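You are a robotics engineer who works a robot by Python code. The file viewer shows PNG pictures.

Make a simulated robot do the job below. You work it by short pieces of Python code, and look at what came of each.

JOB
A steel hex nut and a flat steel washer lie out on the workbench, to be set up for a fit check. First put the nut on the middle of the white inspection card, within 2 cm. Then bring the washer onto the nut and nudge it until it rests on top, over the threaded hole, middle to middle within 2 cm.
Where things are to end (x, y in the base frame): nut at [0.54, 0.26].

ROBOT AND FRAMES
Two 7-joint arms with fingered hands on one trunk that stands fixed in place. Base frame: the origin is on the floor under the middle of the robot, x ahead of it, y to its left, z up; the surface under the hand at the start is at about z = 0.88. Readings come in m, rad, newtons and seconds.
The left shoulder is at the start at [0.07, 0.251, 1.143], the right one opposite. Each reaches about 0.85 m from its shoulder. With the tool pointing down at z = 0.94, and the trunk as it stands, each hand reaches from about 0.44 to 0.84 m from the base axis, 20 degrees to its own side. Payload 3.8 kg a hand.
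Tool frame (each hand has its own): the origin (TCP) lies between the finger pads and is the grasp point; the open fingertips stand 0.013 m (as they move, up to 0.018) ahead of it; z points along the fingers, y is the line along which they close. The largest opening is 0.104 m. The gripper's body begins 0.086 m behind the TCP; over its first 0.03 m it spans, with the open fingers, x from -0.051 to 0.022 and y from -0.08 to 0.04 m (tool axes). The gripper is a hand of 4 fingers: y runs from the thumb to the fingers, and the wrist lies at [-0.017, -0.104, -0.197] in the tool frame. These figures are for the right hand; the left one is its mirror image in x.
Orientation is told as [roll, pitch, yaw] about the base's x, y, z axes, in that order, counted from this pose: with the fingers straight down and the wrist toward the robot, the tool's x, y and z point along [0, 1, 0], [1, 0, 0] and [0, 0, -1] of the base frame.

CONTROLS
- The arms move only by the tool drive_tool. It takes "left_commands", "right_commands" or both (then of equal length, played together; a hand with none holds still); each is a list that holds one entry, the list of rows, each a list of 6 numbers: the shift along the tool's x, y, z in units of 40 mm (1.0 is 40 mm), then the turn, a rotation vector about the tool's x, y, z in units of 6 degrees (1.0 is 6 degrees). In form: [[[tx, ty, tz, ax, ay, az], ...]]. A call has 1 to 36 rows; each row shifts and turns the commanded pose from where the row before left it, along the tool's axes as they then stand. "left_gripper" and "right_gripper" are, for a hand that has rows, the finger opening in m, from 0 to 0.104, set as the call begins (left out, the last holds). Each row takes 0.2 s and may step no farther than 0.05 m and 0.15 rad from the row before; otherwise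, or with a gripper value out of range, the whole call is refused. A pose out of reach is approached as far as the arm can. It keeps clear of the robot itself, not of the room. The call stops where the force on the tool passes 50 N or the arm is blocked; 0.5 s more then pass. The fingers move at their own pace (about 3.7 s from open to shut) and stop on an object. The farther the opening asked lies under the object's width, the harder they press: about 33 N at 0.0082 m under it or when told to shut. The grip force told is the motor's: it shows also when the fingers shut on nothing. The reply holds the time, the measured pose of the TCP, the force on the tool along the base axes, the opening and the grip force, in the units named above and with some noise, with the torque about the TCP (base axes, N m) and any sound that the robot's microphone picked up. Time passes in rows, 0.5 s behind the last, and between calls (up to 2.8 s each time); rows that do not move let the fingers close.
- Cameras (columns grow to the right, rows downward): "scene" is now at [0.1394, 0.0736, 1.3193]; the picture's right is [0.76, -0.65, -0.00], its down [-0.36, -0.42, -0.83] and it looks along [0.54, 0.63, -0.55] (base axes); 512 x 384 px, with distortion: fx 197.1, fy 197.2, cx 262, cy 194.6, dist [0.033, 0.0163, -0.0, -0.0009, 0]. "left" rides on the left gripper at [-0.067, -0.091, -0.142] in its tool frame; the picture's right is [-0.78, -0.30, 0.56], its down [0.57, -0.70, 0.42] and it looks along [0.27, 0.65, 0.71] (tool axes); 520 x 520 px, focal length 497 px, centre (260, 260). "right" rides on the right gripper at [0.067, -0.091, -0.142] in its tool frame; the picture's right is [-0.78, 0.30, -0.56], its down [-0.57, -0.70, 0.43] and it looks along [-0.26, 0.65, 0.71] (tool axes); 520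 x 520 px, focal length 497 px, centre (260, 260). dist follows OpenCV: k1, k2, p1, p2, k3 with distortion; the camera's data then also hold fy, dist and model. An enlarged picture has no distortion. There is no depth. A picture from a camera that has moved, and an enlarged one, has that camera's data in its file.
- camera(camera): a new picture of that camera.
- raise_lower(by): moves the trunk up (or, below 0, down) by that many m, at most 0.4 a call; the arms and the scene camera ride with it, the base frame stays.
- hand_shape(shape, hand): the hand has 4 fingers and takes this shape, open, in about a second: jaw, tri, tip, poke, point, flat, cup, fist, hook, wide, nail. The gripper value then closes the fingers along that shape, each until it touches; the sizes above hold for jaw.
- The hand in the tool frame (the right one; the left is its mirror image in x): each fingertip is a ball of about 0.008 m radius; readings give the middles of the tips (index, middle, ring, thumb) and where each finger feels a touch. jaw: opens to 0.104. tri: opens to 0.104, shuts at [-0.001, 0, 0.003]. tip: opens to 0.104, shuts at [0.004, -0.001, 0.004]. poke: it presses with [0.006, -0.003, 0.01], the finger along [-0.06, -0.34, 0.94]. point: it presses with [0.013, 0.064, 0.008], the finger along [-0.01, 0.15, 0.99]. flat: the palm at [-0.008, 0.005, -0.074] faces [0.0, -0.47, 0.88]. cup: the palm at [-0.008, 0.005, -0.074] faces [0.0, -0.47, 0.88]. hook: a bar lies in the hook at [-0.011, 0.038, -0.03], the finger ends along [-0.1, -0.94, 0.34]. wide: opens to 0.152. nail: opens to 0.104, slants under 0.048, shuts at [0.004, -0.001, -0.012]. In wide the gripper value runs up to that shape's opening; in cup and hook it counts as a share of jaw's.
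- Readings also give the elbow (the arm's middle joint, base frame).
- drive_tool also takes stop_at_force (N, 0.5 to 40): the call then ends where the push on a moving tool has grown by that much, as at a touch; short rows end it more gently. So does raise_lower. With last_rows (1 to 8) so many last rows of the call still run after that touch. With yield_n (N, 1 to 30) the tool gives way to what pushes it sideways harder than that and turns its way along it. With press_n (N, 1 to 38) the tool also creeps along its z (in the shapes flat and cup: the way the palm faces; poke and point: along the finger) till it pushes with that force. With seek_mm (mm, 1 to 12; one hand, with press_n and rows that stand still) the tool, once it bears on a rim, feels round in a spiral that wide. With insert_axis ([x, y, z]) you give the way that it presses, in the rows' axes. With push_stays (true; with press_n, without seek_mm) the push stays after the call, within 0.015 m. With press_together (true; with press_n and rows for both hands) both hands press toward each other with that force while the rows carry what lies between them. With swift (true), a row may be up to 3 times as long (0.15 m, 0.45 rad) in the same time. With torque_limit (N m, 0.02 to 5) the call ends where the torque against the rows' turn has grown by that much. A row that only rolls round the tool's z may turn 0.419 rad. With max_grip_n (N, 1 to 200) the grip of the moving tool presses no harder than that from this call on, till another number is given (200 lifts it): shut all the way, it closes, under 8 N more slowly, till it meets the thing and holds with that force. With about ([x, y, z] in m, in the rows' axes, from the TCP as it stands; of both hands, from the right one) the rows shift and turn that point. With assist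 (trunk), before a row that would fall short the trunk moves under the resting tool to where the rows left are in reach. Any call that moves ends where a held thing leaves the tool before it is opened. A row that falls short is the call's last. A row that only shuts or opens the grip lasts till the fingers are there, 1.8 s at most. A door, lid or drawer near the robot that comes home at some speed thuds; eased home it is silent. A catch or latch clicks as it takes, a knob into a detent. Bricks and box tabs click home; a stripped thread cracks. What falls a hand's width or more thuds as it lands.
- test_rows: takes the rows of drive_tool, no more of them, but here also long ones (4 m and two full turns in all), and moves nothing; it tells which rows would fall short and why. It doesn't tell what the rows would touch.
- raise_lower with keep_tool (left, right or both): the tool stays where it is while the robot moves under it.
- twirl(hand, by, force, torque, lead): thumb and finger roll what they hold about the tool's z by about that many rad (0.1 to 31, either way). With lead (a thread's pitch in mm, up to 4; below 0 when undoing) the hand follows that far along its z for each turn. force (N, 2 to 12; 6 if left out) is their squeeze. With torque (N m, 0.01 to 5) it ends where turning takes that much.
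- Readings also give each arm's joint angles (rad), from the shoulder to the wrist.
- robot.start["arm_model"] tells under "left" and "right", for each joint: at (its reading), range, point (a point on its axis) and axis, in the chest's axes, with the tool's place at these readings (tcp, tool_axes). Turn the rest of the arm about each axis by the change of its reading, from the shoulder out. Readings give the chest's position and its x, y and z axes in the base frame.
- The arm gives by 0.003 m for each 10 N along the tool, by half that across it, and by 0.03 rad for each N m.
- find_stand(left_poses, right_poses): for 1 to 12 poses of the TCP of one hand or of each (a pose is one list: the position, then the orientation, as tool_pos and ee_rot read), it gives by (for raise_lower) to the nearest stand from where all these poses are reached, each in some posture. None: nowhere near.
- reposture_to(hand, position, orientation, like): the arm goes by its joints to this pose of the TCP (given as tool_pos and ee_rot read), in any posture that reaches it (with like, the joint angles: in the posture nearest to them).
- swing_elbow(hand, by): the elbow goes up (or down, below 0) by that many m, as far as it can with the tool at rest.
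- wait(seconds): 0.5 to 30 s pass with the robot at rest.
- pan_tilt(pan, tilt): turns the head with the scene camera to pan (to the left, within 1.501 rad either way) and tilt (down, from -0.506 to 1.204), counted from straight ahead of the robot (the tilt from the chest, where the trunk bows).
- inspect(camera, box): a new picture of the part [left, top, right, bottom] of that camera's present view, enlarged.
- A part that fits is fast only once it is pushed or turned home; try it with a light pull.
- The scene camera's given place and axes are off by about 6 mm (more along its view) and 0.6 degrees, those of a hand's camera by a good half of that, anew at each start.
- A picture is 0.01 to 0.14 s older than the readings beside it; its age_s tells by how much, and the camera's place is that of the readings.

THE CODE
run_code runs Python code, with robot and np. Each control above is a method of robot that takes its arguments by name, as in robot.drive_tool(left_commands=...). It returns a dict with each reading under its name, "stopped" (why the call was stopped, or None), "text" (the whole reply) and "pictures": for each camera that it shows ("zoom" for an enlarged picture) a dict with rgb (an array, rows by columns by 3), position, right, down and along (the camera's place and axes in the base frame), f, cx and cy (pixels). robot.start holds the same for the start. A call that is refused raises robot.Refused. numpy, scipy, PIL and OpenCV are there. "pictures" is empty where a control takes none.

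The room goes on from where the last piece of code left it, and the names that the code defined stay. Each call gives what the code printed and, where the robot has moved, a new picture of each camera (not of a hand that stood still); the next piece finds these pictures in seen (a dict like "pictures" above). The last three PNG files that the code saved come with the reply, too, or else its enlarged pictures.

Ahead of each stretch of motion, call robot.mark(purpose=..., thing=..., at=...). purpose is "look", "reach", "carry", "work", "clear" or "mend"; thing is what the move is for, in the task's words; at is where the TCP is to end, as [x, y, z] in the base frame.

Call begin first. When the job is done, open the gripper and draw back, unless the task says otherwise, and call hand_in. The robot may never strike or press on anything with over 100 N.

Request:
begin()

```text
The code runs in /workdir/runs/start0.
time_s: 0.0
left_tool_pos: [0.4083, 0.4676, 1.0671]
left_ee_rot: [-0.001, 0.001, -0.002]
left_force: [-0.1, 0.3, 0.0]
left_wrist_torque: [-0.01, -0.03, -0.01]
left_width: 0.1037
left_grasp_force: 0.0
left_shape: jaw
left_fingertips: [[-0.0122, 0.0592, 0.0028], [0.0107, 0.0601, 0.0044], [0.0354, 0.0595, -0.0009], [0.0001, -0.0595, 0.0006]]
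left_joint angles: [0.152, 1.265, 0.663, 2.145, 1.368, -1.712, 0.375]
left_elbow: [0.0933, 0.5615, 1.0642]
right_tool_pos: [0.5079, 0.0732, 1.1085]
right_ee_rot: [-0.003, 0.001, 0.0]
right_force: [-1.0, 0.8, 0.0]
right_wrist_torque: [-0.01, 0.0, 0.0]
right_width: 0.1038
right_grasp_force: 0.1
right_shape: jaw
right_fingertips: [[0.012, 0.0592, 0.0026], [-0.0112, 0.0595, 0.0035], [-0.0354, 0.0595, -0.0003], [-0.0002, -0.0598, 0.0004]]
right_joint angles: [2.126, 0.063, -1.527, 1.583, -1.796, 1.602, -1.63]
right_elbow: [0.3634, -0.2416, 1.2805]
trunk travel left (down, up): [-0.296, 0.46]
chest position: [0.0532, 0.0029, 1.1448]
chest axes: [[0.9908, 0.0002, -0.1354], [-0.0004, 1.0, -0.0017], [0.1354, 0.0018, 0.9908]]
head pan, tilt: [0.862, 0.581]
at 0 s; pictures: scene, right, left
```

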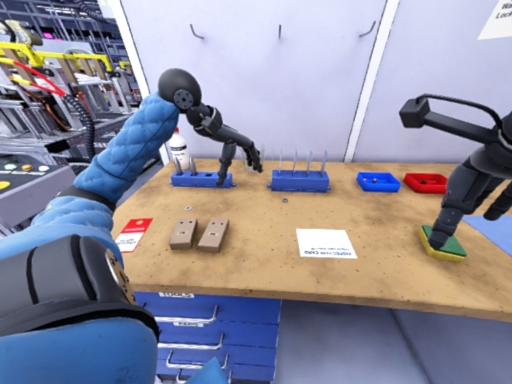

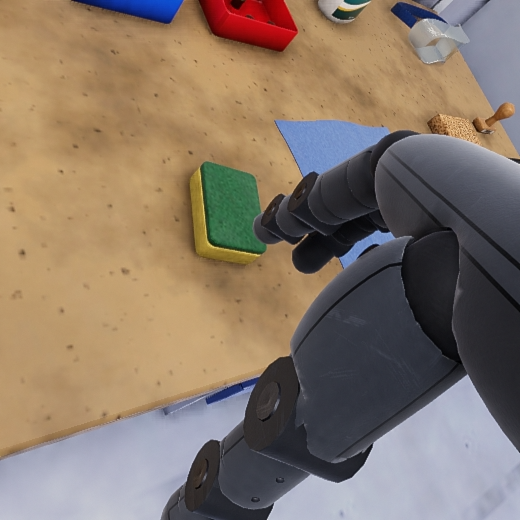

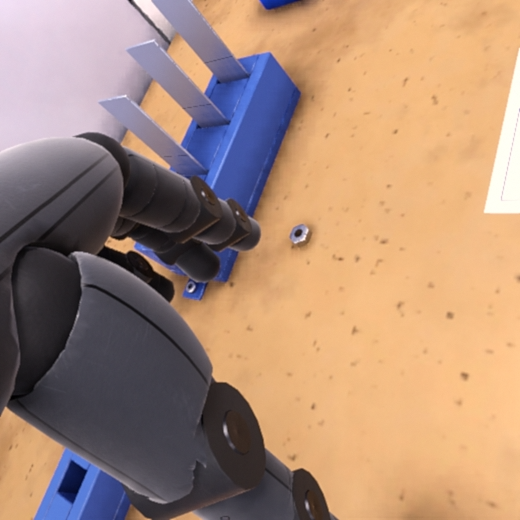

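```python
import numpy as np, cv2
from PIL import Image
S=robot.start
print(S.keys())
for k,v in S['pictures'].items():
    print(k,{a:(b if a!='rgb' else b.shape) for a,b in v.items()})
print(S['arm_model'])
z1=robot.inspect(camera='scene',box=[160,180,240,240])
z2=robot.inspect(camera='scene',box=[245,170,325,230])
z3=robot.inspect(camera='scene',box=[280,205,380,280])
for z in (z1,z2,z3):
    print(z['text'])
    print({a:(b if a!='rgb' else b.shape) for a,b in z['pictures']['zoom'].items()})
```

```text
dict_keys(['stopped', 'text', 'time_s', 'left_tool_pos', 'left_ee_rot', 'left_force', 'left_wrist_torque', 'left_width', 'left_grasp_force', 'left_shape', 'left_fingertips', 'left_joint angles', 'left_elbow', 'right_tool_pos', 'right_ee_rot', 'right_force', 'right_wrist_torque', 'right_width', 'right_grasp_force', 'right_shape', 'right_fingertips', 'right_joint angles', 'right_elbow', 'trunk travel left (down, up)', 'chest position', 'chest axes', 'head pan, tilt', 'pictures', 'arm_model'])
scene {'position': array([0.1394, 0.0736, 1.3193]), 'right': array([ 0.7597, -0.6503, -0.0013]), 'down': array([-0.3599, -0.4188, -0.8337]), 'along': array([ 0.5416,  0.6338, -0.5522]), 'f': 197.1, 'cx': 262.0, 'cy': 194.6, 'fy': 197.2, 'dist': array([ 0.033 ,  0.0163, -0.    , -0.0009,  0.    ]), 'model': 'radial', 'age_s': 0.022, 'rgb': (384, 512, 3)}
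right {'position': array([0.4175, 0.1385, 1.2505]), 'right': array([ 0.2987, -0.7745,  0.5576]), 'down': array([-0.7008, -0.5746, -0.4228]), 'along': array([ 0.6478, -0.2645, -0.7144]), 'f': 497.2, 'cx': 260.0, 'cy': 260.0, 'age_s': 0.017, 'rgb': (520, 520, 3)}
left {'position': array([0.3183, 0.4006, 1.2076]), 'right': array([-0.2951, -0.7771, -0.556 ]), 'down': array([-0.7024,  0.5709, -0.425 ]), 'along': array([ 0.6477,  0.265 , -0.7143]), 'f': 497.2, 'cx': 260.0, 'cy': 260.0, 'age_s': 0.037, 'rgb': (520, 520, 3)}
{'left': {'at': [0.15167, 1.26536, 0.6627, 2.14518, 1.36816, -1.71252, 0.3749], 'range': [[-1.15192, 2.96706], [-0.40143, 2.56563], [-2.56563, 2.56563], [0.03491, 2.51327], [-2.86234, 2.86234], [-2.00713, 2.00713], [-3.00197, 3.00197]], 'point': [[0.0162, 0.1797, 0.0008], [0.0162, 0.2487, 0.0009], [0.0206, 0.341, -0.0276], [0.0514, 0.5618, -0.0736], [0.1163, 0.5537, 0.0017], [0.2281, 0.4801, 0.1534], [0.267, 0.4802, 0.1145]], 'axis': [[0.0002, -1.0, -0.0017], [0.988, 0.0, 0.1542], [-0.0462, -0.9542, 0.2955], [0.7238, -0.2358, -0.6484], [-0.5529, 0.364, -0.7496], [-0.2588, -0.9301, -0.2608], [-0.706, -0.0022, 0.7082]], 'slides': [False, False, False, False, False, False, False], 'tcp': [0.3587, 0.4638, -0.0269], 'tool_axes': [[-0.0006, 1.0, 0.0024], [0.9905, 0.0003, 0.1377], [0.1377, 0.0025, -0.9905]]}, 'right': {'at': [2.12564, 0.06283, -1.52699, 1.58319, -1.79577, 1.60134, -1.62961], 'range': [[-1.15192, 2.96706], [-0.40143, 2.56563], [-2.56563, 2.56563], [0.03491, 2.51327], [-2.86234, 2.86234], [-2.00713, 2.00713], [-3.00197, 3.00197]], 'point': [[0.0163, -0.1836, 0.0002], [0.0163, -0.2526, 0.0001], [0.0982, -0.2588, 0.0512], [0.2901, -0.2436, 0.1726], [0.317, -0.1501, 0.1944], [0.321, 0.0518, 0.2077], [0.3598, 0.0519, 0.1688]], 'axis': [[0.0002, -1.0, -0.0017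], [0.5295, 0.0016, -0.8483], [0.8467, -0.0636, 0.5283], [-0.5313, -0.0452, 0.846], [0.0195, 0.9977, 0.0655], [-0.7071, 0.0601, -0.7046], [0.706, 0.0021, -0.7082]], 'slides': [False, False, False, False, False, False, False], 'tcp': [0.4514, 0.0691, 0.0274], 'tool_axes': [[-0.0006, 1.0, 0.0024], [0.9905, 0.0002, 0.1376], [0.1376, 0.0024, -0.9905]]}}
6.42 times; it has an f, cx and cy of its own
{'position': array([0.1394, 0.0736, 1.3193]), 'right': array([ 0.7597, -0.6503, -0.0013]), 'down': array([-0.3599, -0.4188, -0.8337]), 'along': array([ 0.5416,  0.6338, -0.5522]), 'f': 1265.4, 'cx': 650.1, 'cy': 93.3, 'age_s': 0.022, 'rgb': (384, 512, 3)}
6.41 times; it has an f, cx and cy of its own
{'position': array([0.1394, 0.0736, 1.3193]), 'right': array([ 0.7597, -0.6503, -0.0013]), 'down': array([-0.3599, -0.4188, -0.8337]), 'along': array([ 0.5416,  0.6338, -0.5522]), 'f': 1263.7, 'cx': 108.8, 'cy': 157.5, 'age_s': 0.022, 'rgb': (384, 512, 3)}
5.15 times; it has an f, cx and cy of its own
{'position': array([0.1394, 0.0736, 1.3193]), 'right': array([ 0.7597, -0.6503, -0.0013]), 'down': array([-0.3599, -0.4188, -0.8337]), 'along': array([ 0.5416,  0.6338, -0.5522]), 'f': 1015.7, 'cx': -90.7, 'cy': -53.0, 'age_s': 0.022, 'rgb': (384, 512, 3)}
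at 0 s; pictures: 002_zoom.png, 003_zoom.png, 004_zoom.png
```

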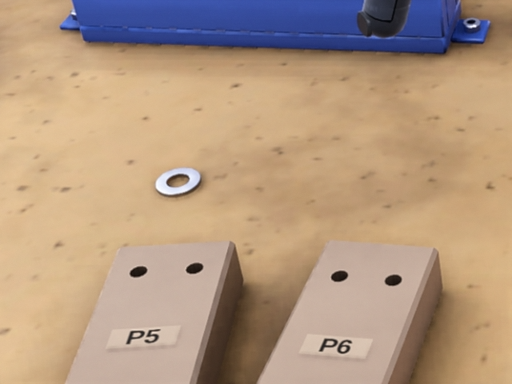

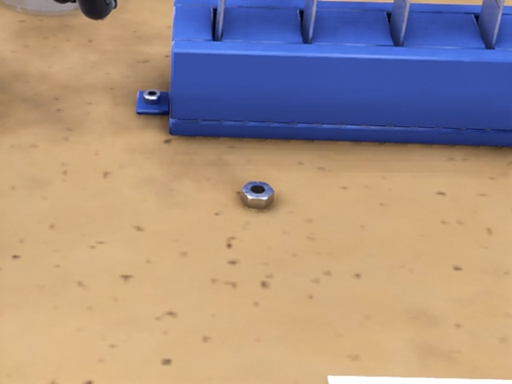

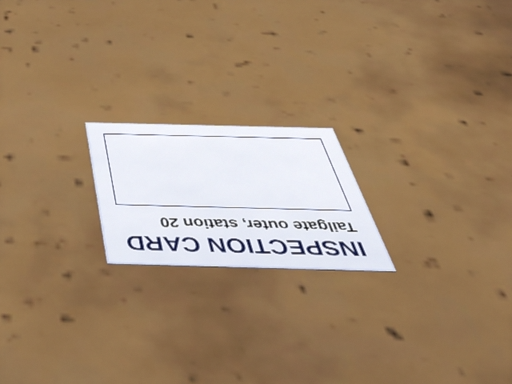

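```python
def ray(p,u,v):
    if 'dist' in p:
        K=np.array([[p['f'],0,p['cx']],[0,p['fy'],p['cy']],[0,0,1]])
        x,y=cv2.undistortPoints(np.array([[[u,v]]],float),K,np.array(p['dist'])).ravel()
    else:
        x=(u-p['cx'])/p['f'];y=(v-p['cy'])/p['f']
    d=p['along']+x*p['right']+y*p['down']
    return p['position'],d/np.linalg.norm(d)
def onz(p,u,v,z):
    o,d=ray(p,u,v);return o+d*(z-o[2])/d[2]
def proj(p,P):
    d=np.array(P)-p['position'];z=d@p['along']
    return np.array([p['cx']+p['f']*(d@p['right'])/z,p['cy']+p['f']*(d@p['down'])/z])
def tri(rays):
    A=np.zeros((3,3));b=np.zeros(3)
    for o,d in rays:
        M=np.eye(3)-np.outer(d,d);A+=M;b+=M@o
    P=np.linalg.solve(A,b)
    return P,[np.linalg.norm(np.cross(P-o,d)) for o,d in rays]
np.set_printoptions(precision=4,suppress=True)
Z1,Z2,Z3=[z['pictures']['zoom'] for z in (z1,z2,z3)]
L0=S['pictures']['left']
print('nut',tri([ray(Z2,257.5,189),ray(L0,298.5,234)]))
print('card corner',tri([ray(Z3,85,122.5),ray(L0,484.5,212.5)]))
for z in (0.88,):
    print('washer',onz(Z1,178,181,z))
    print('nut',onz(Z2,257.5,189,z+.007))
    cs=[onz(Z3,u,v,z) for u,v in [(85,122.5),(333,128),(396,271),(107,263.5)]]
    print(cs,np.mean(cs,0))
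z4=robot.inspect(camera='left',box=[260,195,340,275]);Z4=z4['pictures']['zoom']
z5=robot.inspect(camera='scene',box=[130,160,260,260]);Z5=z5['pictures']['zoom']
```

```text
nut (array([0.5949, 0.4738, 0.8999]), [np.float64(0.00023284039501648187), np.float64(0.0002328403950162664)])
card corner (array([0.5191, 0.3522, 0.8873]), [np.float64(0.0005964396935494137), np.float64(0.0005964396935494086)])
washer [0.3075 0.6844 0.88  ]
nut [0.6086 0.4861 0.887 ]
[array([0.5247, 0.3568, 0.88  ]), array([0.637 , 0.2539, 0.88  ]), array([0.5637, 0.1748, 0.88  ]), array([0.4516, 0.2773, 0.88  ])] [0.5443 0.2657 0.88  ]
at 0 s; pictures: 005_zoom.png, 006_zoom.png
```

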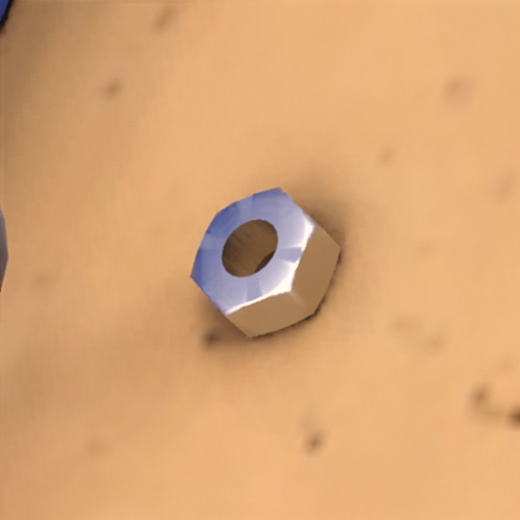

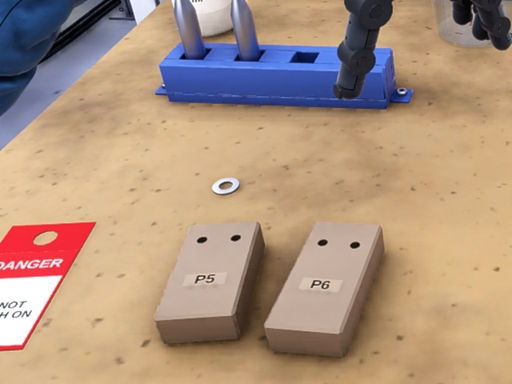

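```python
for zt in (0.887,0.895):
    top=[onz(Z4,u,v,zt) for u,v in [(280,187),(315,224),(292,291),(226,316),(191,276),(215,213)]]
    top=np.array(top);c=top.mean(0)
    print(zt,c,np.linalg.norm(top-c,axis=1),np.degrees(np.arctan2((top-c)[:,1],(top-c)[:,0])))
    for h in (0.006,0.007,0.008):
        print(h,[proj(Z4,top[i]-[0,0,h]) for i in (1,2,3)])
z6=robot.inspect(camera='scene',box=[172,196,204,220]);Z6=z6['pictures']['zoom']
for n,pts in dict(P5=[(190,224),(260,222),(234,318),(154,320)],P6=[(317,222),(381,226),(342,333),(264,327)]).items():
    print(n,[onz(Z5,u,v,0.90) for u,v in pts])
print('rack',[onz(Z5,u,v,0.88) for u,v in [(168,101),(386,108),(410,103)]])
print('rack2',[onz(Z2,u,v,0.88) for u,v in [(137,114),(170,135),(511,145)]])
print('w',[onz(Z1,u,v,0.882) for u,v in [(155,184),(201,178),(181,168),(175,194)]])
Image.fromarray(S['pictures']['scene']['rgb']).resize((1280,960),Image.LANCZOS).save('a.png')
Image.fromarray(Z6['rgb']).save('b.png')
```

```text
0.887 [0.6069 0.4764 0.887 ] [0.0099 0.0096 0.0102 0.0099 0.0097 0.01  ] [ -48.9356 -106.3262 -167.3431  131.8759   72.0776   13.0468]
0.006 [array([336.9437, 244.5862]), array([314.3045, 311.0558]), array([248.7057, 335.5968])]
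0.007 [array([340.5061, 248.0213]), array([317.9272, 314.4038]), array([252.3965, 338.8691])]
0.008 [array([344.0569, 251.4453]), array([321.538 , 317.7407]), array([256.0754, 342.1307])]
0.895 [0.5997 0.4745 0.895 ] [0.0096 0.0094 0.0099 0.0097 0.0095 0.0098] [ -48.9356 -106.3262 -167.3431  131.8759   72.0776   13.0468]
0.006 [array([337.4915, 245.1144]), array([314.8615, 311.5706]), array([249.2732, 336.1   ])]
0.007 [array([341.1431, 248.6355]), array([318.5749, 315.0024]), array([253.0564, 339.4541])]
0.008 [array([344.7825, 252.1449]), array([322.2758, 318.4226]), array([256.8271, 342.7971])]
P5 [array([0.2548, 0.6251, 0.9   ]), array([0.3009, 0.5888, 0.9   ]), array([0.2387, 0.4999, 0.9   ]), array([0.1936, 0.5361, 0.9   ])]
P6 [array([0.3377, 0.5573, 0.9   ]), array([0.3762, 0.5174, 0.9   ]), array([0.2914, 0.436 , 0.9   ]), array([0.2515, 0.4776, 0.9   ])]
rack [array([0.3227, 0.8761, 0.88  ]), array([0.4997, 0.7043, 0.88  ]), array([0.5258, 0.6958, 0.88  ])]
rack2 [array([0.6185, 0.6053, 0.88  ]), array([0.6174, 0.572 , 0.88  ]), array([0.7745, 0.4214, 0.88  ])]
w [array([0.2957, 0.6874, 0.882 ]), array([0.3178, 0.6757, 0.882 ]), array([0.3131, 0.6923, 0.882 ]), array([0.3005, 0.6712, 0.882 ])]
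at 0 s; pictures: a.png, b.png
```

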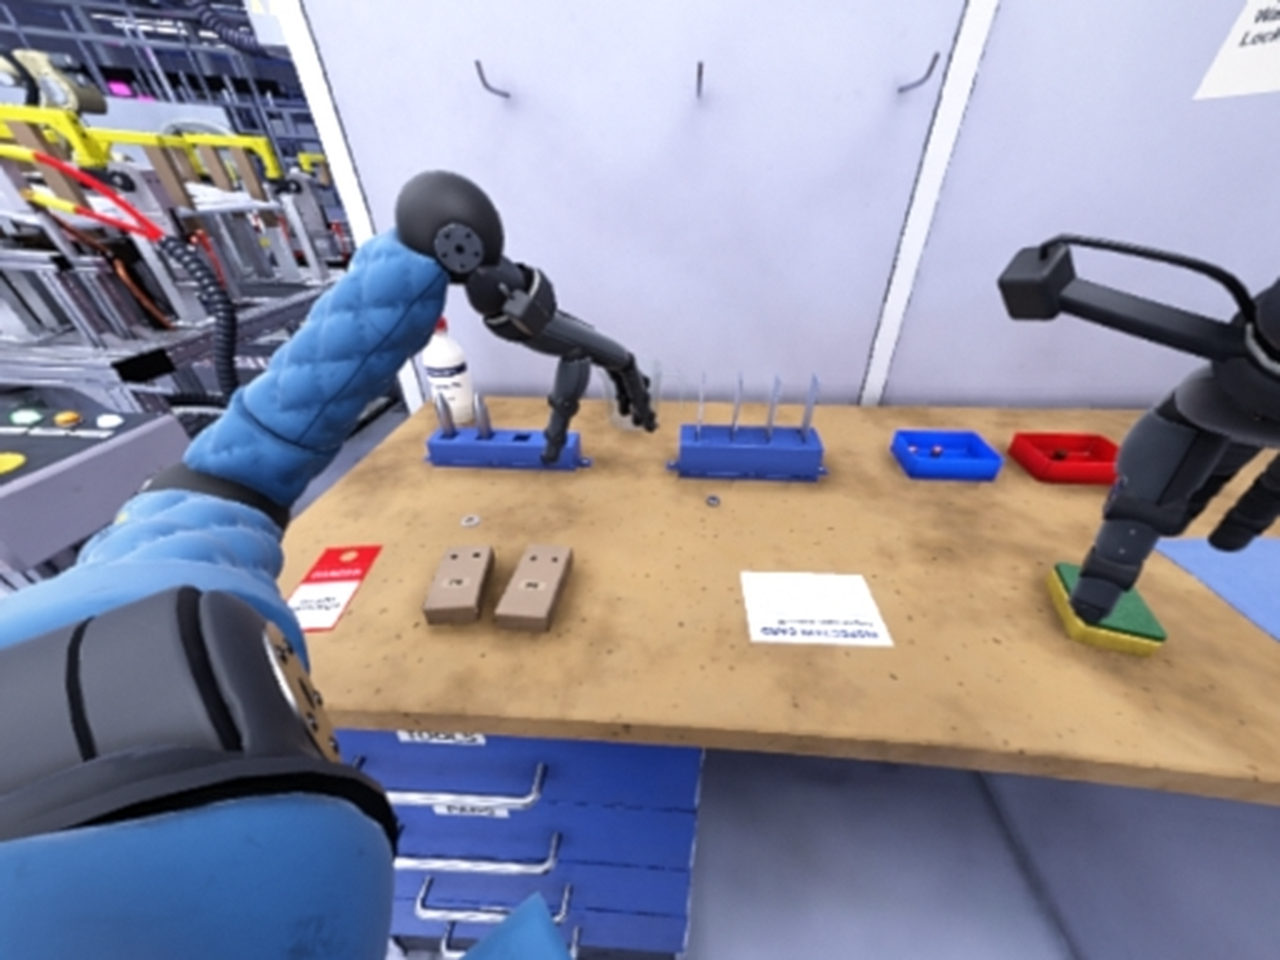

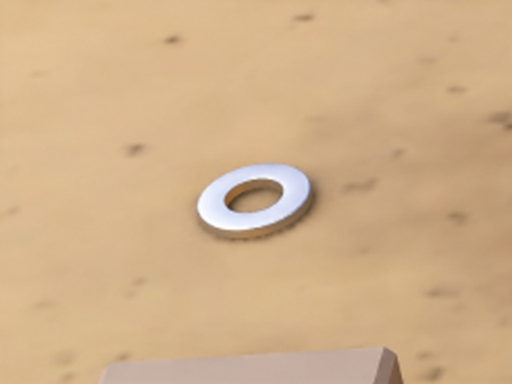

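```python
from scipy.spatial.transform import Rotation as Rot, Slerp
R0=np.array([[0,1,0],[1,0,0],[0,0,-1.]]).T
def Rof(rpy): return Rot.from_euler('xyz',rpy).as_matrix()@R0
def Ryaw(d): return Rof([0,0,np.radians(d)])
def rows_from(poses):
    rows=[]
    for (p0,Ra),(p1,Rb) in zip(poses[:-1],poses[1:]):
        t=Ra.T@(np.array(p1)-np.array(p0))/0.04
        a=Rot.from_matrix(Ra.T@Rb).as_rotvec()/np.radians(6)
        rows.append([float(x) for x in np.r_[t,a]])
    return rows
def bez(ctrl,s):
    c=[np.array(x,float) for x in ctrl]
    while len(c)>1: c=[a*(1-s)+b*s for a,b in zip(c[:-1],c[1:])]
    return c[0]
def path(ctrl,Ra,Rb,n):
    sl=Slerp([0,1],Rot.from_matrix([Ra,Rb]))
    ss=np.linspace(0,1,400);P=np.array([bez(ctrl,s) for s in ss])
    L=np.r_[0,np.cumsum(np.linalg.norm(np.diff(P,axis=0),axis=1))]
    out=[]
    for i in range(n+1):
        e=0.5-0.5*np.cos(np.pi*i/n)
        s=np.interp(e*L[-1],L,ss) if L[-1]>1e-6 else e
        out.append((bez(ctrl,s),sl(min(max(e,0),1)).as_matrix()))
    return out
def pose(r): return np.array(r['left_tool_pos']),Rof(r['left_ee_rot'])
def show(r):
    print('\n'.join(l for l in r['text'].split('\n') if not l.startswith('right_')))
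p,R=pose(S)
way=[(p,R),([0.6,0.475,0.96],Ryaw(42.5)),([0.6,0.475,0.885],Ryaw(42.5)),([0.57,0.37,0.95],Ryaw(35)),([0.54,0.26,0.885],Ryaw(30)),([0.45,0.45,1.0],Ryaw(40)),([0.305,0.68,0.96],Ryaw(50)),([0.305,0.68,0.885],Ryaw(50)),([0.45,0.45,1.0],Ryaw(40)),([0.54,0.26,0.89],Ryaw(30))]
t=robot.test_rows(left_commands=[rows_from(way)]);print(t['text'])
```

```text
every row is in reach
left fingertips at the last pose, as now bent (base frame): [[0.597, 0.279, 0.888], [0.586, 0.299, 0.887], [0.574, 0.32, 0.891], [0.488, 0.229, 0.889]]
at 0 s; pictures: scene
```

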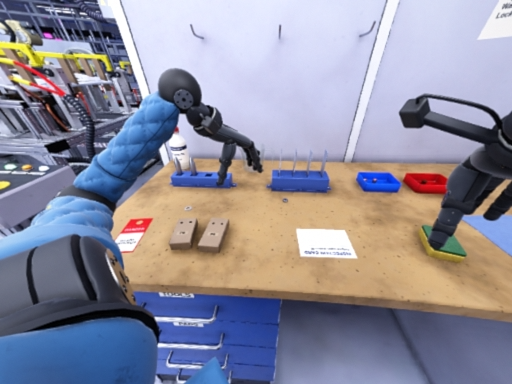

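```python
robot.mark(purpose='reach',thing='steel hex nut',at=[0.602,0.476,0.89])
r=robot.hand_shape(shape='nail',hand='left');show(r)
p,R=pose(r)
tgt=np.array([0.596,0.473,0.955]);Rt=Ryaw(42.5)
P=path([p,[0.56,0.468,1.04],tgt],R,Rt,13)
r=robot.drive_tool(left_commands=[rows_from(P)],left_gripper=0.03);show(r)
cmd=(tgt,Rt)
```

```text
time_s: 0.9
left_tool_pos: [0.4089, 0.4677, 1.0652]
left_ee_rot: [-0.001, 0.001, -0.002]
left_force: [-0.6, -0.2, -0.8]
left_wrist_torque: [0.01, -0.02, 0.02]
left_width: 0.0982
left_grasp_force: 0.1
left_shape: nail
left_fingertips: [[-0.0118, 0.0583, 0.0034], [0.0113, -0.0028, -0.0405], [0.0301, -0.0071, -0.0481], [0.0001, -0.0595, 0.0006]]
left_joint angles: [0.152, 1.267, 0.661, 2.145, 1.37, -1.712, 0.377]
left_elbow: [0.0962, 0.5614, 1.0622]
trunk travel left (down, up): [-0.296, 0.46]
chest position: [0.0532, 0.0029, 1.1448]
chest axes: [[0.9908, -0.0003, -0.1354], [0.0, 1.0, -0.0017], [0.1354, 0.0017, 0.9908]]
head pan, tilt: [0.862, 0.581]
time_s: 4.7
left_tool_pos: [0.5931, 0.4705, 0.9571]
left_ee_rot: [-0.001, 0.003, 0.747]
left_force: [1.0, -0.8, -0.5]
left_wrist_torque: [-0.03, 0.02, -0.01]
left_width: 0.031
left_grasp_force: 0.1
left_shape: nail
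left_fingertips: [[-0.0089, 0.0218, -0.0124], [0.0113, -0.0049, -0.046], [0.0301, -0.0066, -0.0541], [0.0, -0.0231, -0.0144]]
left_joint angles: [-0.644, 2.262, 0.436, 1.663, 1.314, -0.946, 1.531]
left_elbow: [0.2382, 0.4918, 1.2799]
left joints allow a turn about the tool's z of: [2.094, -1.396]
trunk travel left (down, up): [-0.296, 0.46]
chest position: [0.0537, 0.0006, 1.1454]
chest axes: [[0.9907, -0.0002, -0.136], [0.0, 1.0, -0.0015], [0.136, 0.0014, 0.9907]]
head pan, tilt: [0.862, 0.581]
at 5 s; pictures: scene, left
```

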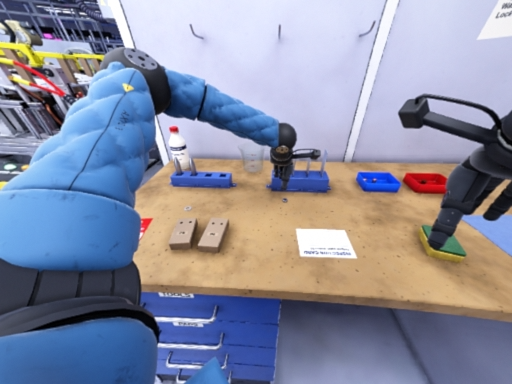

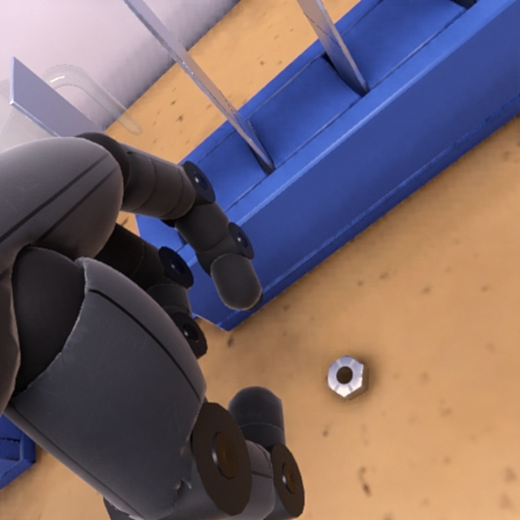

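```python
L1=seen['left']
z7=robot.inspect(camera='left',box=[302,332,392,422]);Z7=z7['pictures']['zoom']
print(z7.keys(), z7['text'])
print({a:(b if a!='rgb' else b.shape) for a,b in Z7.items()})
print({a:(b if a!='rgb' else b.shape) for a,b in L1.items()})
print({a:(b if a!='rgb' else b.shape) for a,b in seen['scene'].items()})
p,R=pose(r)
for t in r['left_fingertips']: print(proj(L1,p+R@np.array(t)))
z8=robot.inspect(camera='scene',box=[245,155,325,215]);Z8=z8['pictures']['zoom']
for t in r['left_fingertips']: print(proj(Z8,p+R@np.array(t)))
z9=robot.inspect(camera='left',box=[160,250,340,430]);Z9=z9['pictures']['zoom']
for t in r['left_fingertips']: print(proj(Z9,p+R@np.array(t)))
```

```text
dict_keys(['stopped', 'text', '5.78 times; it has an f, cx and cy of its own', 'pictures']) 5.78 times; it has an f, cx and cy of its own
{'position': array([0.5733, 0.3608, 1.1001]), 'right': array([ 0.3097, -0.7712, -0.5562]), 'down': array([-0.9034, -0.0563, -0.4251]), 'along': array([ 0.2966,  0.6342, -0.7141]), 'f': 2872.7, 'cx': -242.7, 'cy': -416.0, 'age_s': 0.048, 'rgb': (520, 520, 3)}
{'position': array([0.5733, 0.3608, 1.1001]), 'right': array([ 0.3097, -0.7712, -0.5562]), 'down': array([-0.9034, -0.0563, -0.4251]), 'along': array([ 0.2966,  0.6342, -0.7141]), 'f': 497.2, 'cx': 260.0, 'cy': 260.0, 'age_s': 0.048, 'rgb': (520, 520, 3)}
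{'position': array([0.1401, 0.0732, 1.3193]), 'right': array([ 0.7594, -0.6506, -0.0019]), 'down': array([-0.3606, -0.4184, -0.8336]), 'along': array([ 0.5416,  0.6337, -0.5523]), 'f': 197.1, 'cx': 262.0, 'cy': 194.6, 'fy': 197.2, 'dist': array([ 0.033 ,  0.0163, -0.    , -0.0009,  0.    ]), 'model': 'radial', 'age_s': 0.033, 'rgb': (384, 512, 3)}
[245.1903 290.5111]
[150.2784 352.843 ]
[ 84.0164 383.7088]
[259.5138 412.6361]
[282.9932 165.1137]
[249.1807 132.221 ]
[214.1263 118.2077]
[266.3034 202.268 ]
[246.1151 117.0459]
[-28.0834 297.1213]
[-219.5129  386.292 ]
[287.4954 469.8625]
at 5 s; pictures: 013_zoom.png, 014_zoom.png, 015_zoom.png
```

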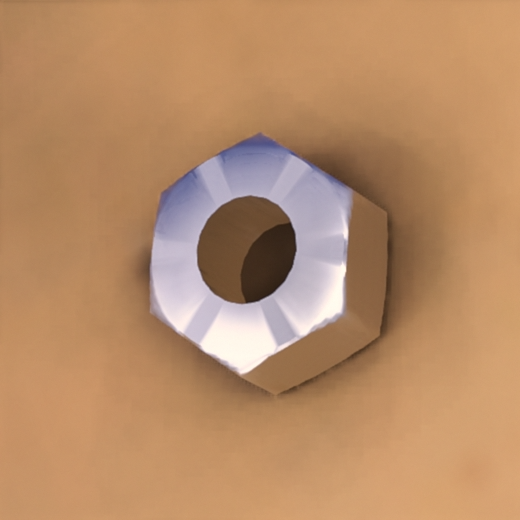

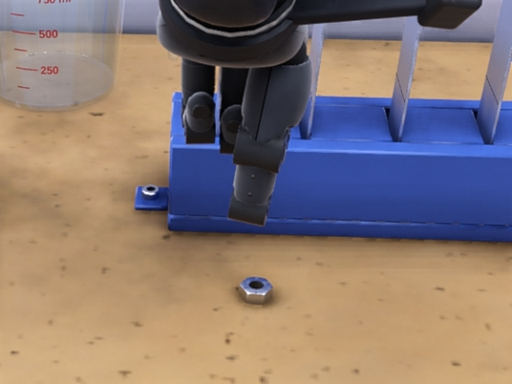

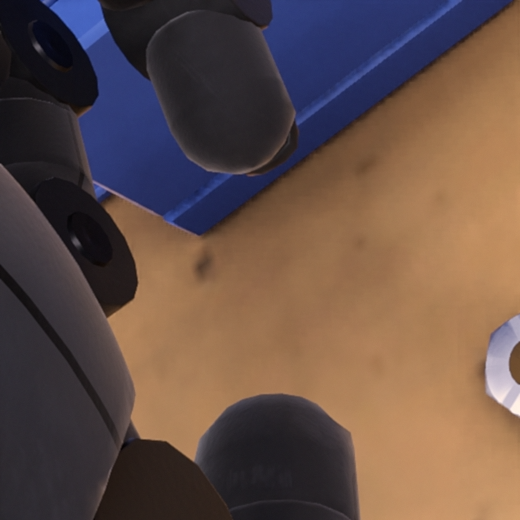

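```python
N,e=tri([ray(Z4,250,247.5),ray(Z7,246.5,249.5)]);print(N,e)
print(tri([ray(Z4,250,247.5),ray(Z7,246.5,249.5),ray(Z8,256,284.5)]))
print(tri([ray(Z7,246.5,249.5),ray(Z8,256,284.5)]))
# with small correction of 4 px
print(tri([ray(Z4,250+4*6.5,247.5),ray(Z7,246.5+4*5.78,249.5)]))
top=np.array([onz(Z7,u,v,N[2]-0.0005) for u,v in [(259,132),(352,191),(344,315),(240,377),(149,313),(161,192)]]);c=top.mean(0)
print(c,np.linalg.norm(top-c,axis=1),np.degrees(np.arctan2((top-c)[:,1],(top-c)[:,0])))
for h in (0.006,0.007,0.008):
    print(h,[proj(Z7,top[i]-[0,0,h]) for i in (1,2,3)])
print(tri([ray(L0,229,282),ray(L1,229.5,331)]))
for z in (0.885,0.89,0.895): print(onz(Z7,246.5,249.5,z))
```

```text
[0.6062 0.4758 0.8882] [np.float64(0.0005389673697346065), np.float64(0.0005389673697344506)]
(array([0.6036, 0.4765, 0.892 ]), [np.float64(0.0010533727089958845), np.float64(0.003519894892234024), np.float64(0.0043880037066466055)])
(array([0.6044, 0.4779, 0.8907]), [np.float64(0.0039037140433176333), np.float64(0.003903714043317387)])
(array([0.6067, 0.4742, 0.8855]), [np.float64(0.00045915195162352746), np.float64(0.0004591519516235719)])
[0.6059 0.4751 0.8877] [0.01   0.0099 0.0099 0.01   0.01   0.0099] [  11.5408  -48.2454 -108.4237 -168.3768  132.0185   71.0422]
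0.006 [array([381.7503, 210.8221]), array([374.4471, 332.8775]), array([272.0113, 393.521 ])]
0.007 [array([386.6288, 214.0983]), array([379.4353, 335.8367]), array([277.2541, 396.2617])]
0.008 [array([391.4778, 217.3548]), array([384.393 , 338.7776]), array([282.465 , 398.9857])]
(array([0.6171, 0.5603, 0.8797]), [np.float64(0.000718572421645354), np.float64(0.0007185724216450276)])
[0.6065 0.4769 0.885 ]
[0.6057 0.4742 0.89  ]
[0.605  0.4715 0.895 ]
at 5 s; pictures: none, as the robot has not moved
```

```python
NUT=np.array([0.6065,0.475,0.887])
Rt=Ryaw(44)
mid=np.array([-0.0045,-0.0007,0])
tgt=NUT-Rt@mid;tgt[2]=0.888
robot.mark(purpose='reach',thing='steel hex nut',at=[float(x) for x in tgt])
p,R=pose(r)
P=path([p,[tgt[0],tgt[1],0.93],tgt],R,Rt,7)
r=robot.drive_tool(left_commands=[rows_from(P)]);show(r);print(tgt)
z9=robot.inspect(camera='left',box=[170,260,350,440]);Z9=z9['pictures']['zoom']
z8=robot.inspect(camera='scene',box=[255,175,315,220]);Z8=z8['pictures']['zoom']
```

```text
time_s: 6.6
left_tool_pos: [0.6039, 0.481, 0.8886]
left_ee_rot: [-0.001, -0.002, 0.766]
left_force: [0.4, 0.1, 0.6]
left_wrist_torque: [0.0, 0.05, -0.01]
left_width: 0.031
left_grasp_force: 0.0
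left_shape: nail
left_fingertips: [[-0.0089, 0.0218, -0.0124], [0.0113, -0.0049, -0.046], [0.0301, -0.0066, -0.0541], [0.0, -0.0231, -0.0144]]
left_joint angles: [-0.833, 2.295, 0.436, 1.588, 1.21, -0.841, 1.663]
left_elbow: [0.2702, 0.4833, 1.2496]
left joints allow a turn about the tool's z of: [0.524, -1.047]
trunk travel left (down, up): [-0.296, 0.46]
chest position: [0.0539, 0.0006, 1.1454]
chest axes: [[0.9907, -0.0002, -0.1362], [0.0, 1.0, -0.0015], [0.1362, 0.0015, 0.9907]]
head pan, tilt: [0.862, 0.581]
[0.6039 0.4787 0.888 ]
at 7 s; pictures: scene, left, 017_zoom.png, 018_zoom.png
```

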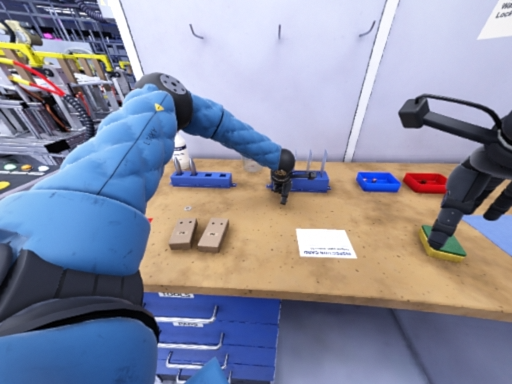

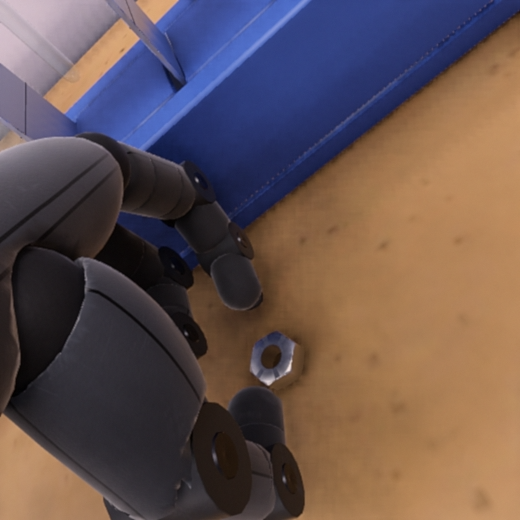

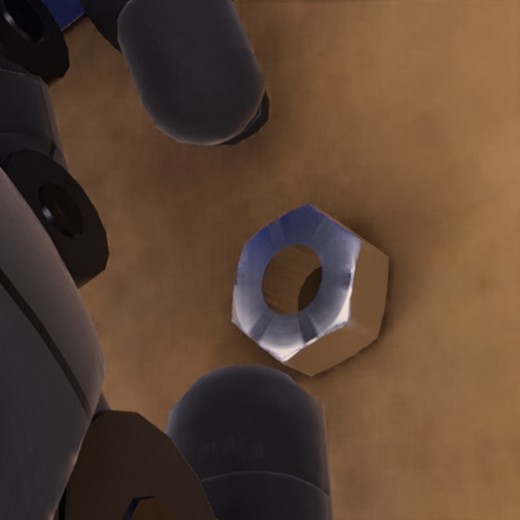

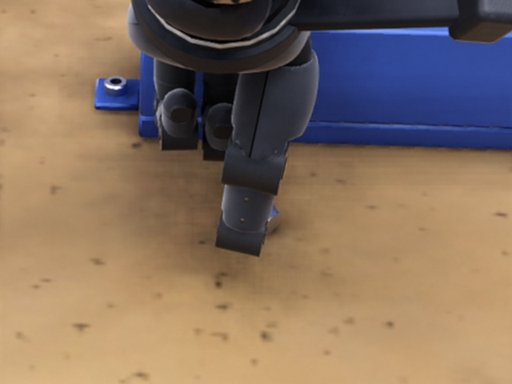

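```python
p,R=pose(r)
for du in (0,4):
    N,e=tri([ray(Z4,250+du*6.5,247.5),ray(Z7,246.5+du*5.78,249.5),ray(Z9,292.5+du*2.89,279)]);print(N,e)
    for z in (0.885,0.887,0.889):
        q=onz(Z9,292.5+du*2.89,279,z);print(q,R.T@(q-p))
for z in (0.885,0.887,0.889):
    top=np.array([onz(Z9,u,v,z-0.0005) for u,v in [(309,204),(361,238),(349,321),(283,364),(231,322),(243,242)]]);c=top.mean(0)
    top2=np.array([onz(Z7,u,v,z-0.0005) for u,v in [(259,132),(352,191),(344,315),(240,377),(149,313),(161,192)]]);c2=top2.mean(0)
    print(z,np.linalg.norm(top-c,axis=1).mean(),np.linalg.norm(top2-c2,axis=1).mean())
```

```text
[0.6056 0.4757 0.8894] [np.float64(0.0003296378169432942), np.float64(0.0010193377811188642), np.float64(0.0007226542946832241)]
[0.606  0.4798 0.885 ] [-0.0023  0.0006  0.0036]
[0.6057 0.4783 0.887 ] [-0.0032 -0.0006  0.0016]
[0.6054 0.4768 0.889 ] [-0.0041 -0.0019 -0.0004]
[0.6058 0.4742 0.8875] [np.float64(0.0012711347233678165), np.float64(0.0009230630388061215), np.float64(0.0016039452950742427)]
[0.6063 0.4781 0.885 ] [-0.0038 -0.0003  0.0036]
[0.606  0.4766 0.887 ] [-0.0046 -0.0015  0.0016]
[0.6057 0.4751 0.889 ] [-0.0055 -0.0028 -0.0004]
0.885 0.010363735718960381 0.010126795209166754
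0.887 0.010222540409437767 0.010032854622810847
0.889 0.010081345099915139 0.009938914036454955
at 7 s; pictures: none, as the robot has not moved
```

```python
robot.mark(purpose='reach',thing='steel hex nut',at=[0.604,0.481,0.878])
Z=[0,0,0,0,0,0]
r=robot.drive_tool(left_commands=[[[0,0,0.08,0,0,0]]+[Z]*4],press_n=3);show(r)
```

```text
time_s: 8.0
left_tool_pos: [0.6053, 0.4808, 0.8797]
left_ee_rot: [0.001, -0.002, 0.766]
left_force: [0.5, 0.8, 0.3]
left_mean force: [0.02, -0.18, -0.09]
left_wrist_torque: [-0.04, -0.03, 0.01]
left_width: 0.031
left_grasp_force: 0.0
left_shape: nail
left_fingertips: [[-0.0089, 0.0218, -0.0124], [0.0113, -0.0049, -0.046], [0.0301, -0.0066, -0.0541], [0.0, -0.0231, -0.0144]]
left_joint angles: [-0.859, 2.3, 0.438, 1.58, 1.194, -0.829, 1.682]
left_elbow: [0.2701, 0.4831, 1.245]
left joints allow a turn about the tool's z of: [0.524, -1.047]
trunk travel left (down, up): [-0.296, 0.46]
chest position: [0.0539, 0.0006, 1.1454]
chest axes: [[0.9907, -0.0002, -0.1362], [0.0, 1.0, -0.0015], [0.1362, 0.0014, 0.9907]]
head pan, tilt: [0.862, 0.581]
at 8 s; pictures: scene, left
```

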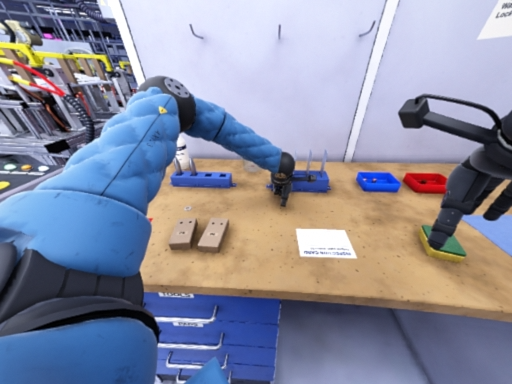

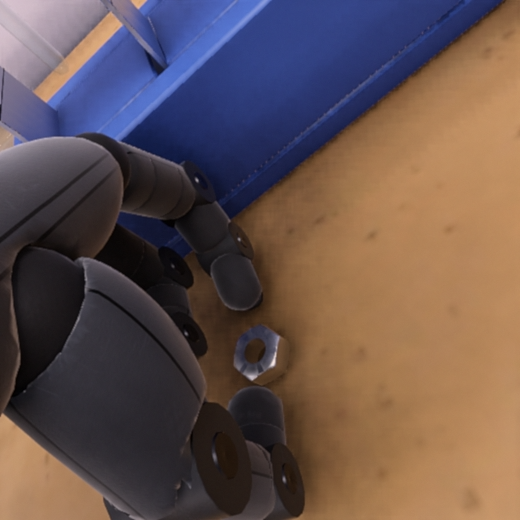

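```python
r=robot.drive_tool(left_commands=[[Z]*4],press_n=3);show(r)
```

```text
time_s: 9.3
left_tool_pos: [0.6054, 0.4816, 0.8758]
left_ee_rot: [-0.001, -0.002, 0.766]
left_force: [0.0, -0.2, 1.9]
left_mean force: [0.16, 0.03, -0.13]
left_wrist_torque: [0.02, -0.04, 0.0]
left_width: 0.0311
left_grasp_force: 0.0
left_shape: nail
left_fingertips: [[-0.0089, 0.0218, -0.0124], [0.0113, -0.0049, -0.046], [0.0301, -0.0066, -0.0541], [0.0, -0.0231, -0.0144]]
left_touch: [[-0.0123, 0.0171, -0.0052], -, -, -]
left_joint angles: [-0.871, 2.302, 0.44, 1.574, 1.183, -0.822, 1.695]
left_elbow: [0.275, 0.4834, 1.2413]
left joints allow a turn about the tool's z of: [0.524, -1.047]
trunk travel left (down, up): [-0.296, 0.46]
chest position: [0.0538, 0.0006, 1.1454]
chest axes: [[0.9907, -0.0002, -0.1361], [0.0, 1.0, -0.0015], [0.1361, 0.0014, 0.9907]]
head pan, tilt: [0.862, 0.581]
at 9 s; pictures: scene, left
```

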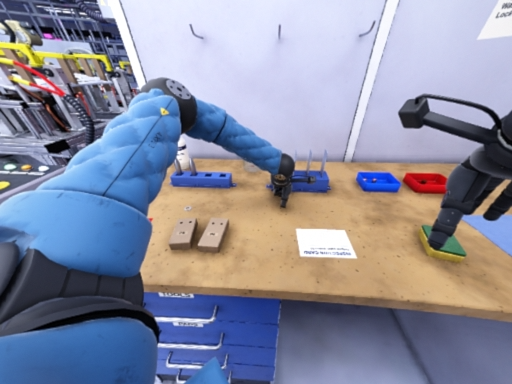

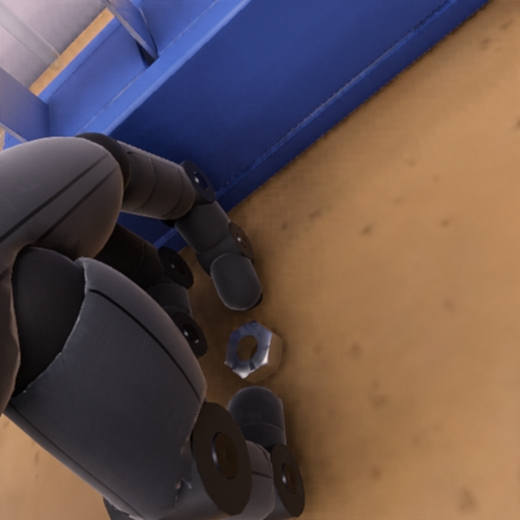

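```python
r=robot.drive_tool(left_commands=[[Z]*8],left_gripper=0.0,max_grip_n=5,press_n=3);show(r)
z9=robot.inspect(camera='left',box=[170,260,350,440]);Z9=z9['pictures']['zoom']
```

```text
time_s: 12.0
left_tool_pos: [0.6052, 0.4817, 0.8758]
left_ee_rot: [-0.001, -0.004, 0.766]
left_force: [1.4, -0.3, 3.5]
left_mean force: [0.52, 0.11, 2.86]
left_wrist_torque: [0.02, -0.01, -0.03]
left_width: 0.0119
left_grasp_force: 4.8
left_shape: nail
left_fingertips: [[-0.0074, 0.0118, -0.0123], [0.0108, -0.0033, -0.055], [0.0299, -0.0053, -0.0619], [0.0003, -0.017, -0.0146]]
left_touch: [[-0.0067, 0.0074, -0.0083], -, -, [-0.0016, -0.0101, -0.012]]
left_joint angles: [-0.871, 2.302, 0.44, 1.574, 1.182, -0.82, 1.695]
left_elbow: [0.2742, 0.4821, 1.2408]
left joints allow a turn about the tool's z of: [0.524, -1.047]
trunk travel left (down, up): [-0.296, 0.46]
chest position: [0.0537, 0.0004, 1.1454]
chest axes: [[0.9907, -0.0002, -0.136], [0.0, 1.0, -0.0013], [0.136, 0.0013, 0.9907]]
head pan, tilt: [0.862, 0.581]
at 12 s; pictures: scene, left, 025_zoom.png
```

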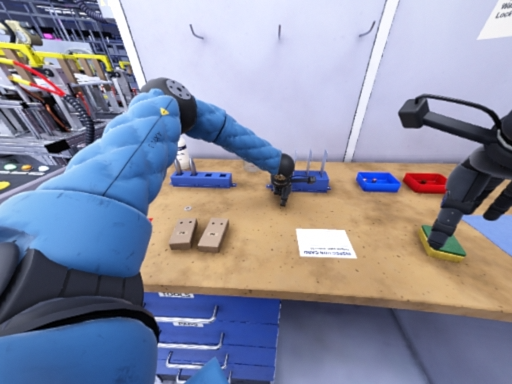

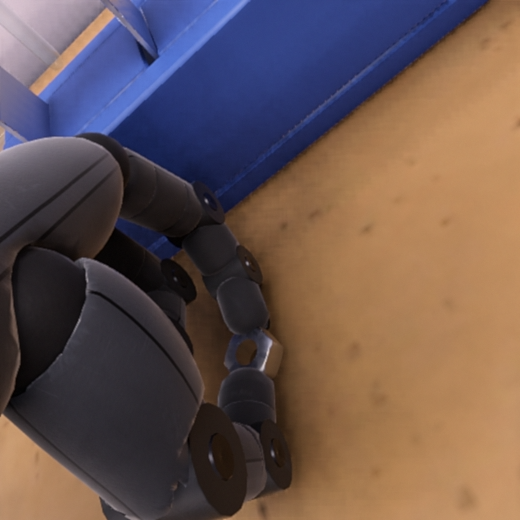

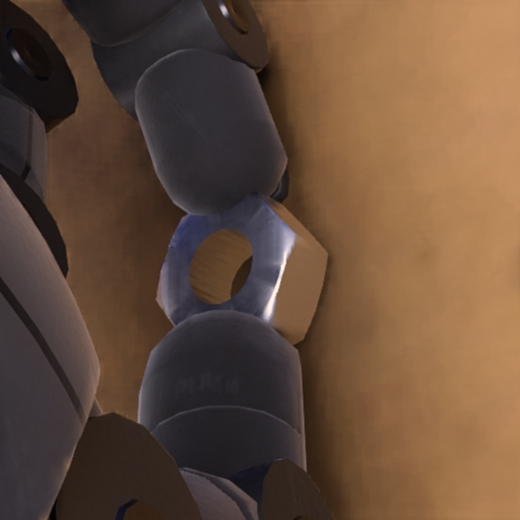

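```python
p,R=pose(r)
q=onz(Z9,221,266,0.888);nut_t=R.T@(q-p);print(q,nut_t)
print('card',np.mean([onz(Z3,u,v,0.8815) for u,v in [(85,122.5),(333,128),(396,271),(107,263.5)]],0), 'nut by scene',onz(Z2,257.5,189,0.888))
print('corner scene',onz(Z3,85,122.5,0.8815),'corner hand',onz(L0,484.5,212.5,0.8815))
robot.mark(purpose='carry',thing='steel hex nut',at=[0.54,0.265,0.877])
r=robot.drive_tool(left_commands=[[[0,0,-0.2,0,0,0]]*4]);show(r)
z9=robot.inspect(camera='left',box=[170,260,350,440]);Z9=z9['pictures']['zoom']
```

```text
[0.6046 0.4775 0.888 ] [-0.0026 -0.0033 -0.0122]
card [0.5429 0.2651 0.8815] nut by scene [0.6075 0.4851 0.888 ]
corner scene [0.5234 0.3558 0.8815] corner hand [0.5234 0.3511 0.8815]
time_s: 13.3
left_tool_pos: [0.6051, 0.4809, 0.9054]
left_ee_rot: [-0.001, -0.002, 0.766]
left_force: [-0.4, 1.0, -0.7]
left_wrist_torque: [-0.04, -0.03, -0.02]
left_width: 0.0113
left_grasp_force: 4.3
left_shape: nail
left_fingertips: [[-0.0074, 0.0118, -0.0123], [0.0108, -0.0033, -0.055], [0.0299, -0.0053, -0.0619], [0.0003, -0.017, -0.0146]]
left_touch: [[-0.0073, 0.0053, -0.0111], -, -, [-0.0011, -0.0095, -0.0133]]
left_joint angles: [-0.794, 2.29, 0.44, 1.588, 1.246, -0.864, 1.618]
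left_elbow: [0.2625, 0.4846, 1.2586]
left joints allow a turn about the tool's z of: [0.698, -1.047]
trunk travel left (down, up): [-0.296, 0.46]
chest position: [0.0539, 0.0006, 1.1454]
chest axes: [[0.9907, -0.0002, -0.1362], [0.0, 1.0, -0.0015], [0.1362, 0.0015, 0.9907]]
head pan, tilt: [0.862, 0.581]
at 13 s; pictures: scene, left, 028_zoom.png
```

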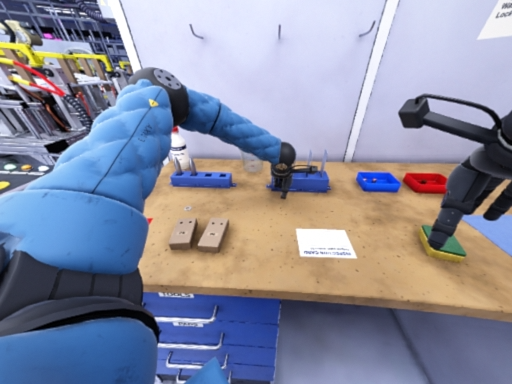

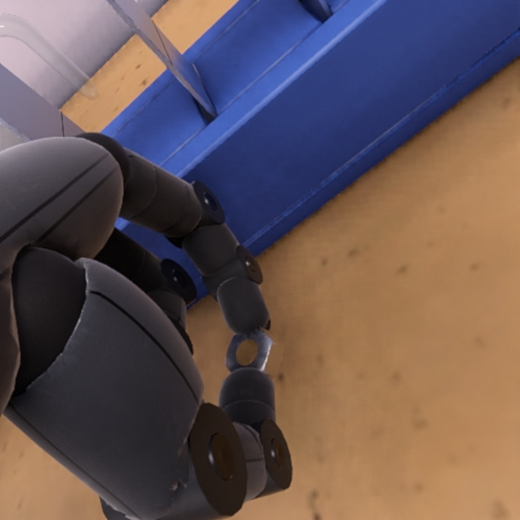

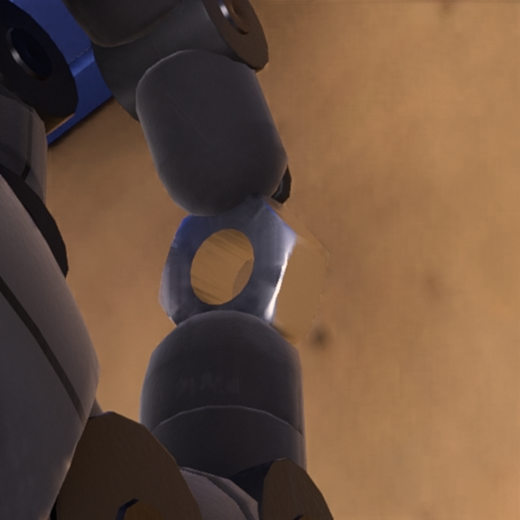

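```python
p,R=pose(r)
Rt=Ryaw(10)
nut_t=np.array([-0.0035,-0.003,0])
tgt=np.array([0.541,0.260,0])-Rt@nut_t;tgt[2]=0.884
robot.mark(purpose='carry',thing='steel hex nut',at=[float(tgt[0]),float(tgt[1]),0.877])
P=path([p,p+[-0.01,-0.03,0.04],tgt+[0,0.0,0.08],tgt],R,Rt,16)
rows=rows_from(P)
t=robot.test_rows(left_commands=[rows]);print(t['text'])
if 'every row is in reach' in t['text']:
    r=robot.drive_tool(left_commands=[rows]);show(r);print(tgt)
    z3b=robot.inspect(camera='scene',box=[280,205,380,280])
```

```text
every row is in reach
left fingertips at the last pose, as now bent (base frame): [[0.555, 0.258, 0.896], [0.538, 0.274, 0.939], [0.532, 0.292, 0.946], [0.526, 0.261, 0.898]]
time_s: 15.6
left_tool_pos: [0.5605, 0.3322, 0.9381]
left_ee_rot: [0.005, -0.005, 0.4]
left_force: [-0.4, 0.8, -0.2]
left_wrist_torque: [0.0, 0.02, -0.01]
left_width: 0.0001
left_grasp_force: 0.0
left_shape: nail
left_fingertips: [[-0.0072, 0.0046, -0.0111], [0.011, -0.0041, -0.0458], [0.03, -0.0073, -0.0541], [-0.0009, -0.0102, -0.0129]]
left_joint angles: [-0.663, 2.354, 0.51, 1.991, 1.124, -0.909, 1.695]
left_elbow: [0.2566, 0.4683, 1.2919]
left joints allow a turn about the tool's z of: [0.698, -1.396]
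trunk travel left (down, up): [-0.296, 0.46]
chest position: [0.0539, 0.0001, 1.1454]
chest axes: [[0.9907, -0.0001, -0.1362], [-0.0001, 1.0, -0.0011], [0.1362, 0.0011, 0.9907]]
head pan, tilt: [0.862, 0.581]
stopped in row 10 (left hand): the held thing left the tool; the commanded pose is now the measured one
[0.5433 0.264  0.884 ]
at 16 s; pictures: scene, left, 032_zoom.png
```

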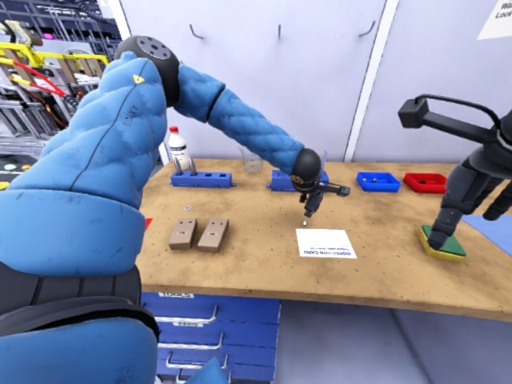

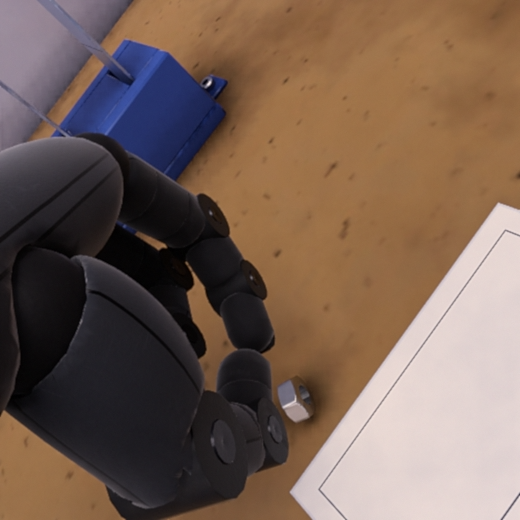

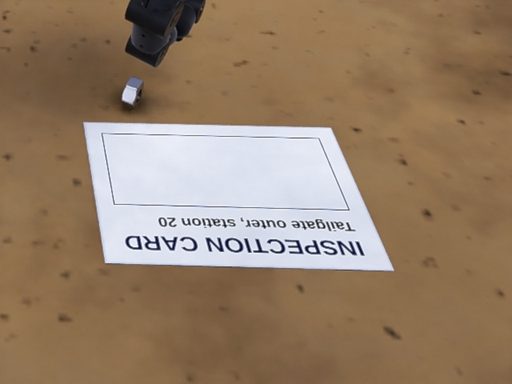

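```python
za=robot.inspect(camera='left',box=[250,355,340,445]);ZA=za['pictures']['zoom']
zb=robot.inspect(camera='scene',box=[286,208,326,238]);ZB=zb['pictures']['zoom']
c=robot.camera(camera='left');L2=c['pictures']['left']
```

```text
at 16 s; pictures: 034_zoom.png, 035_zoom.png
```

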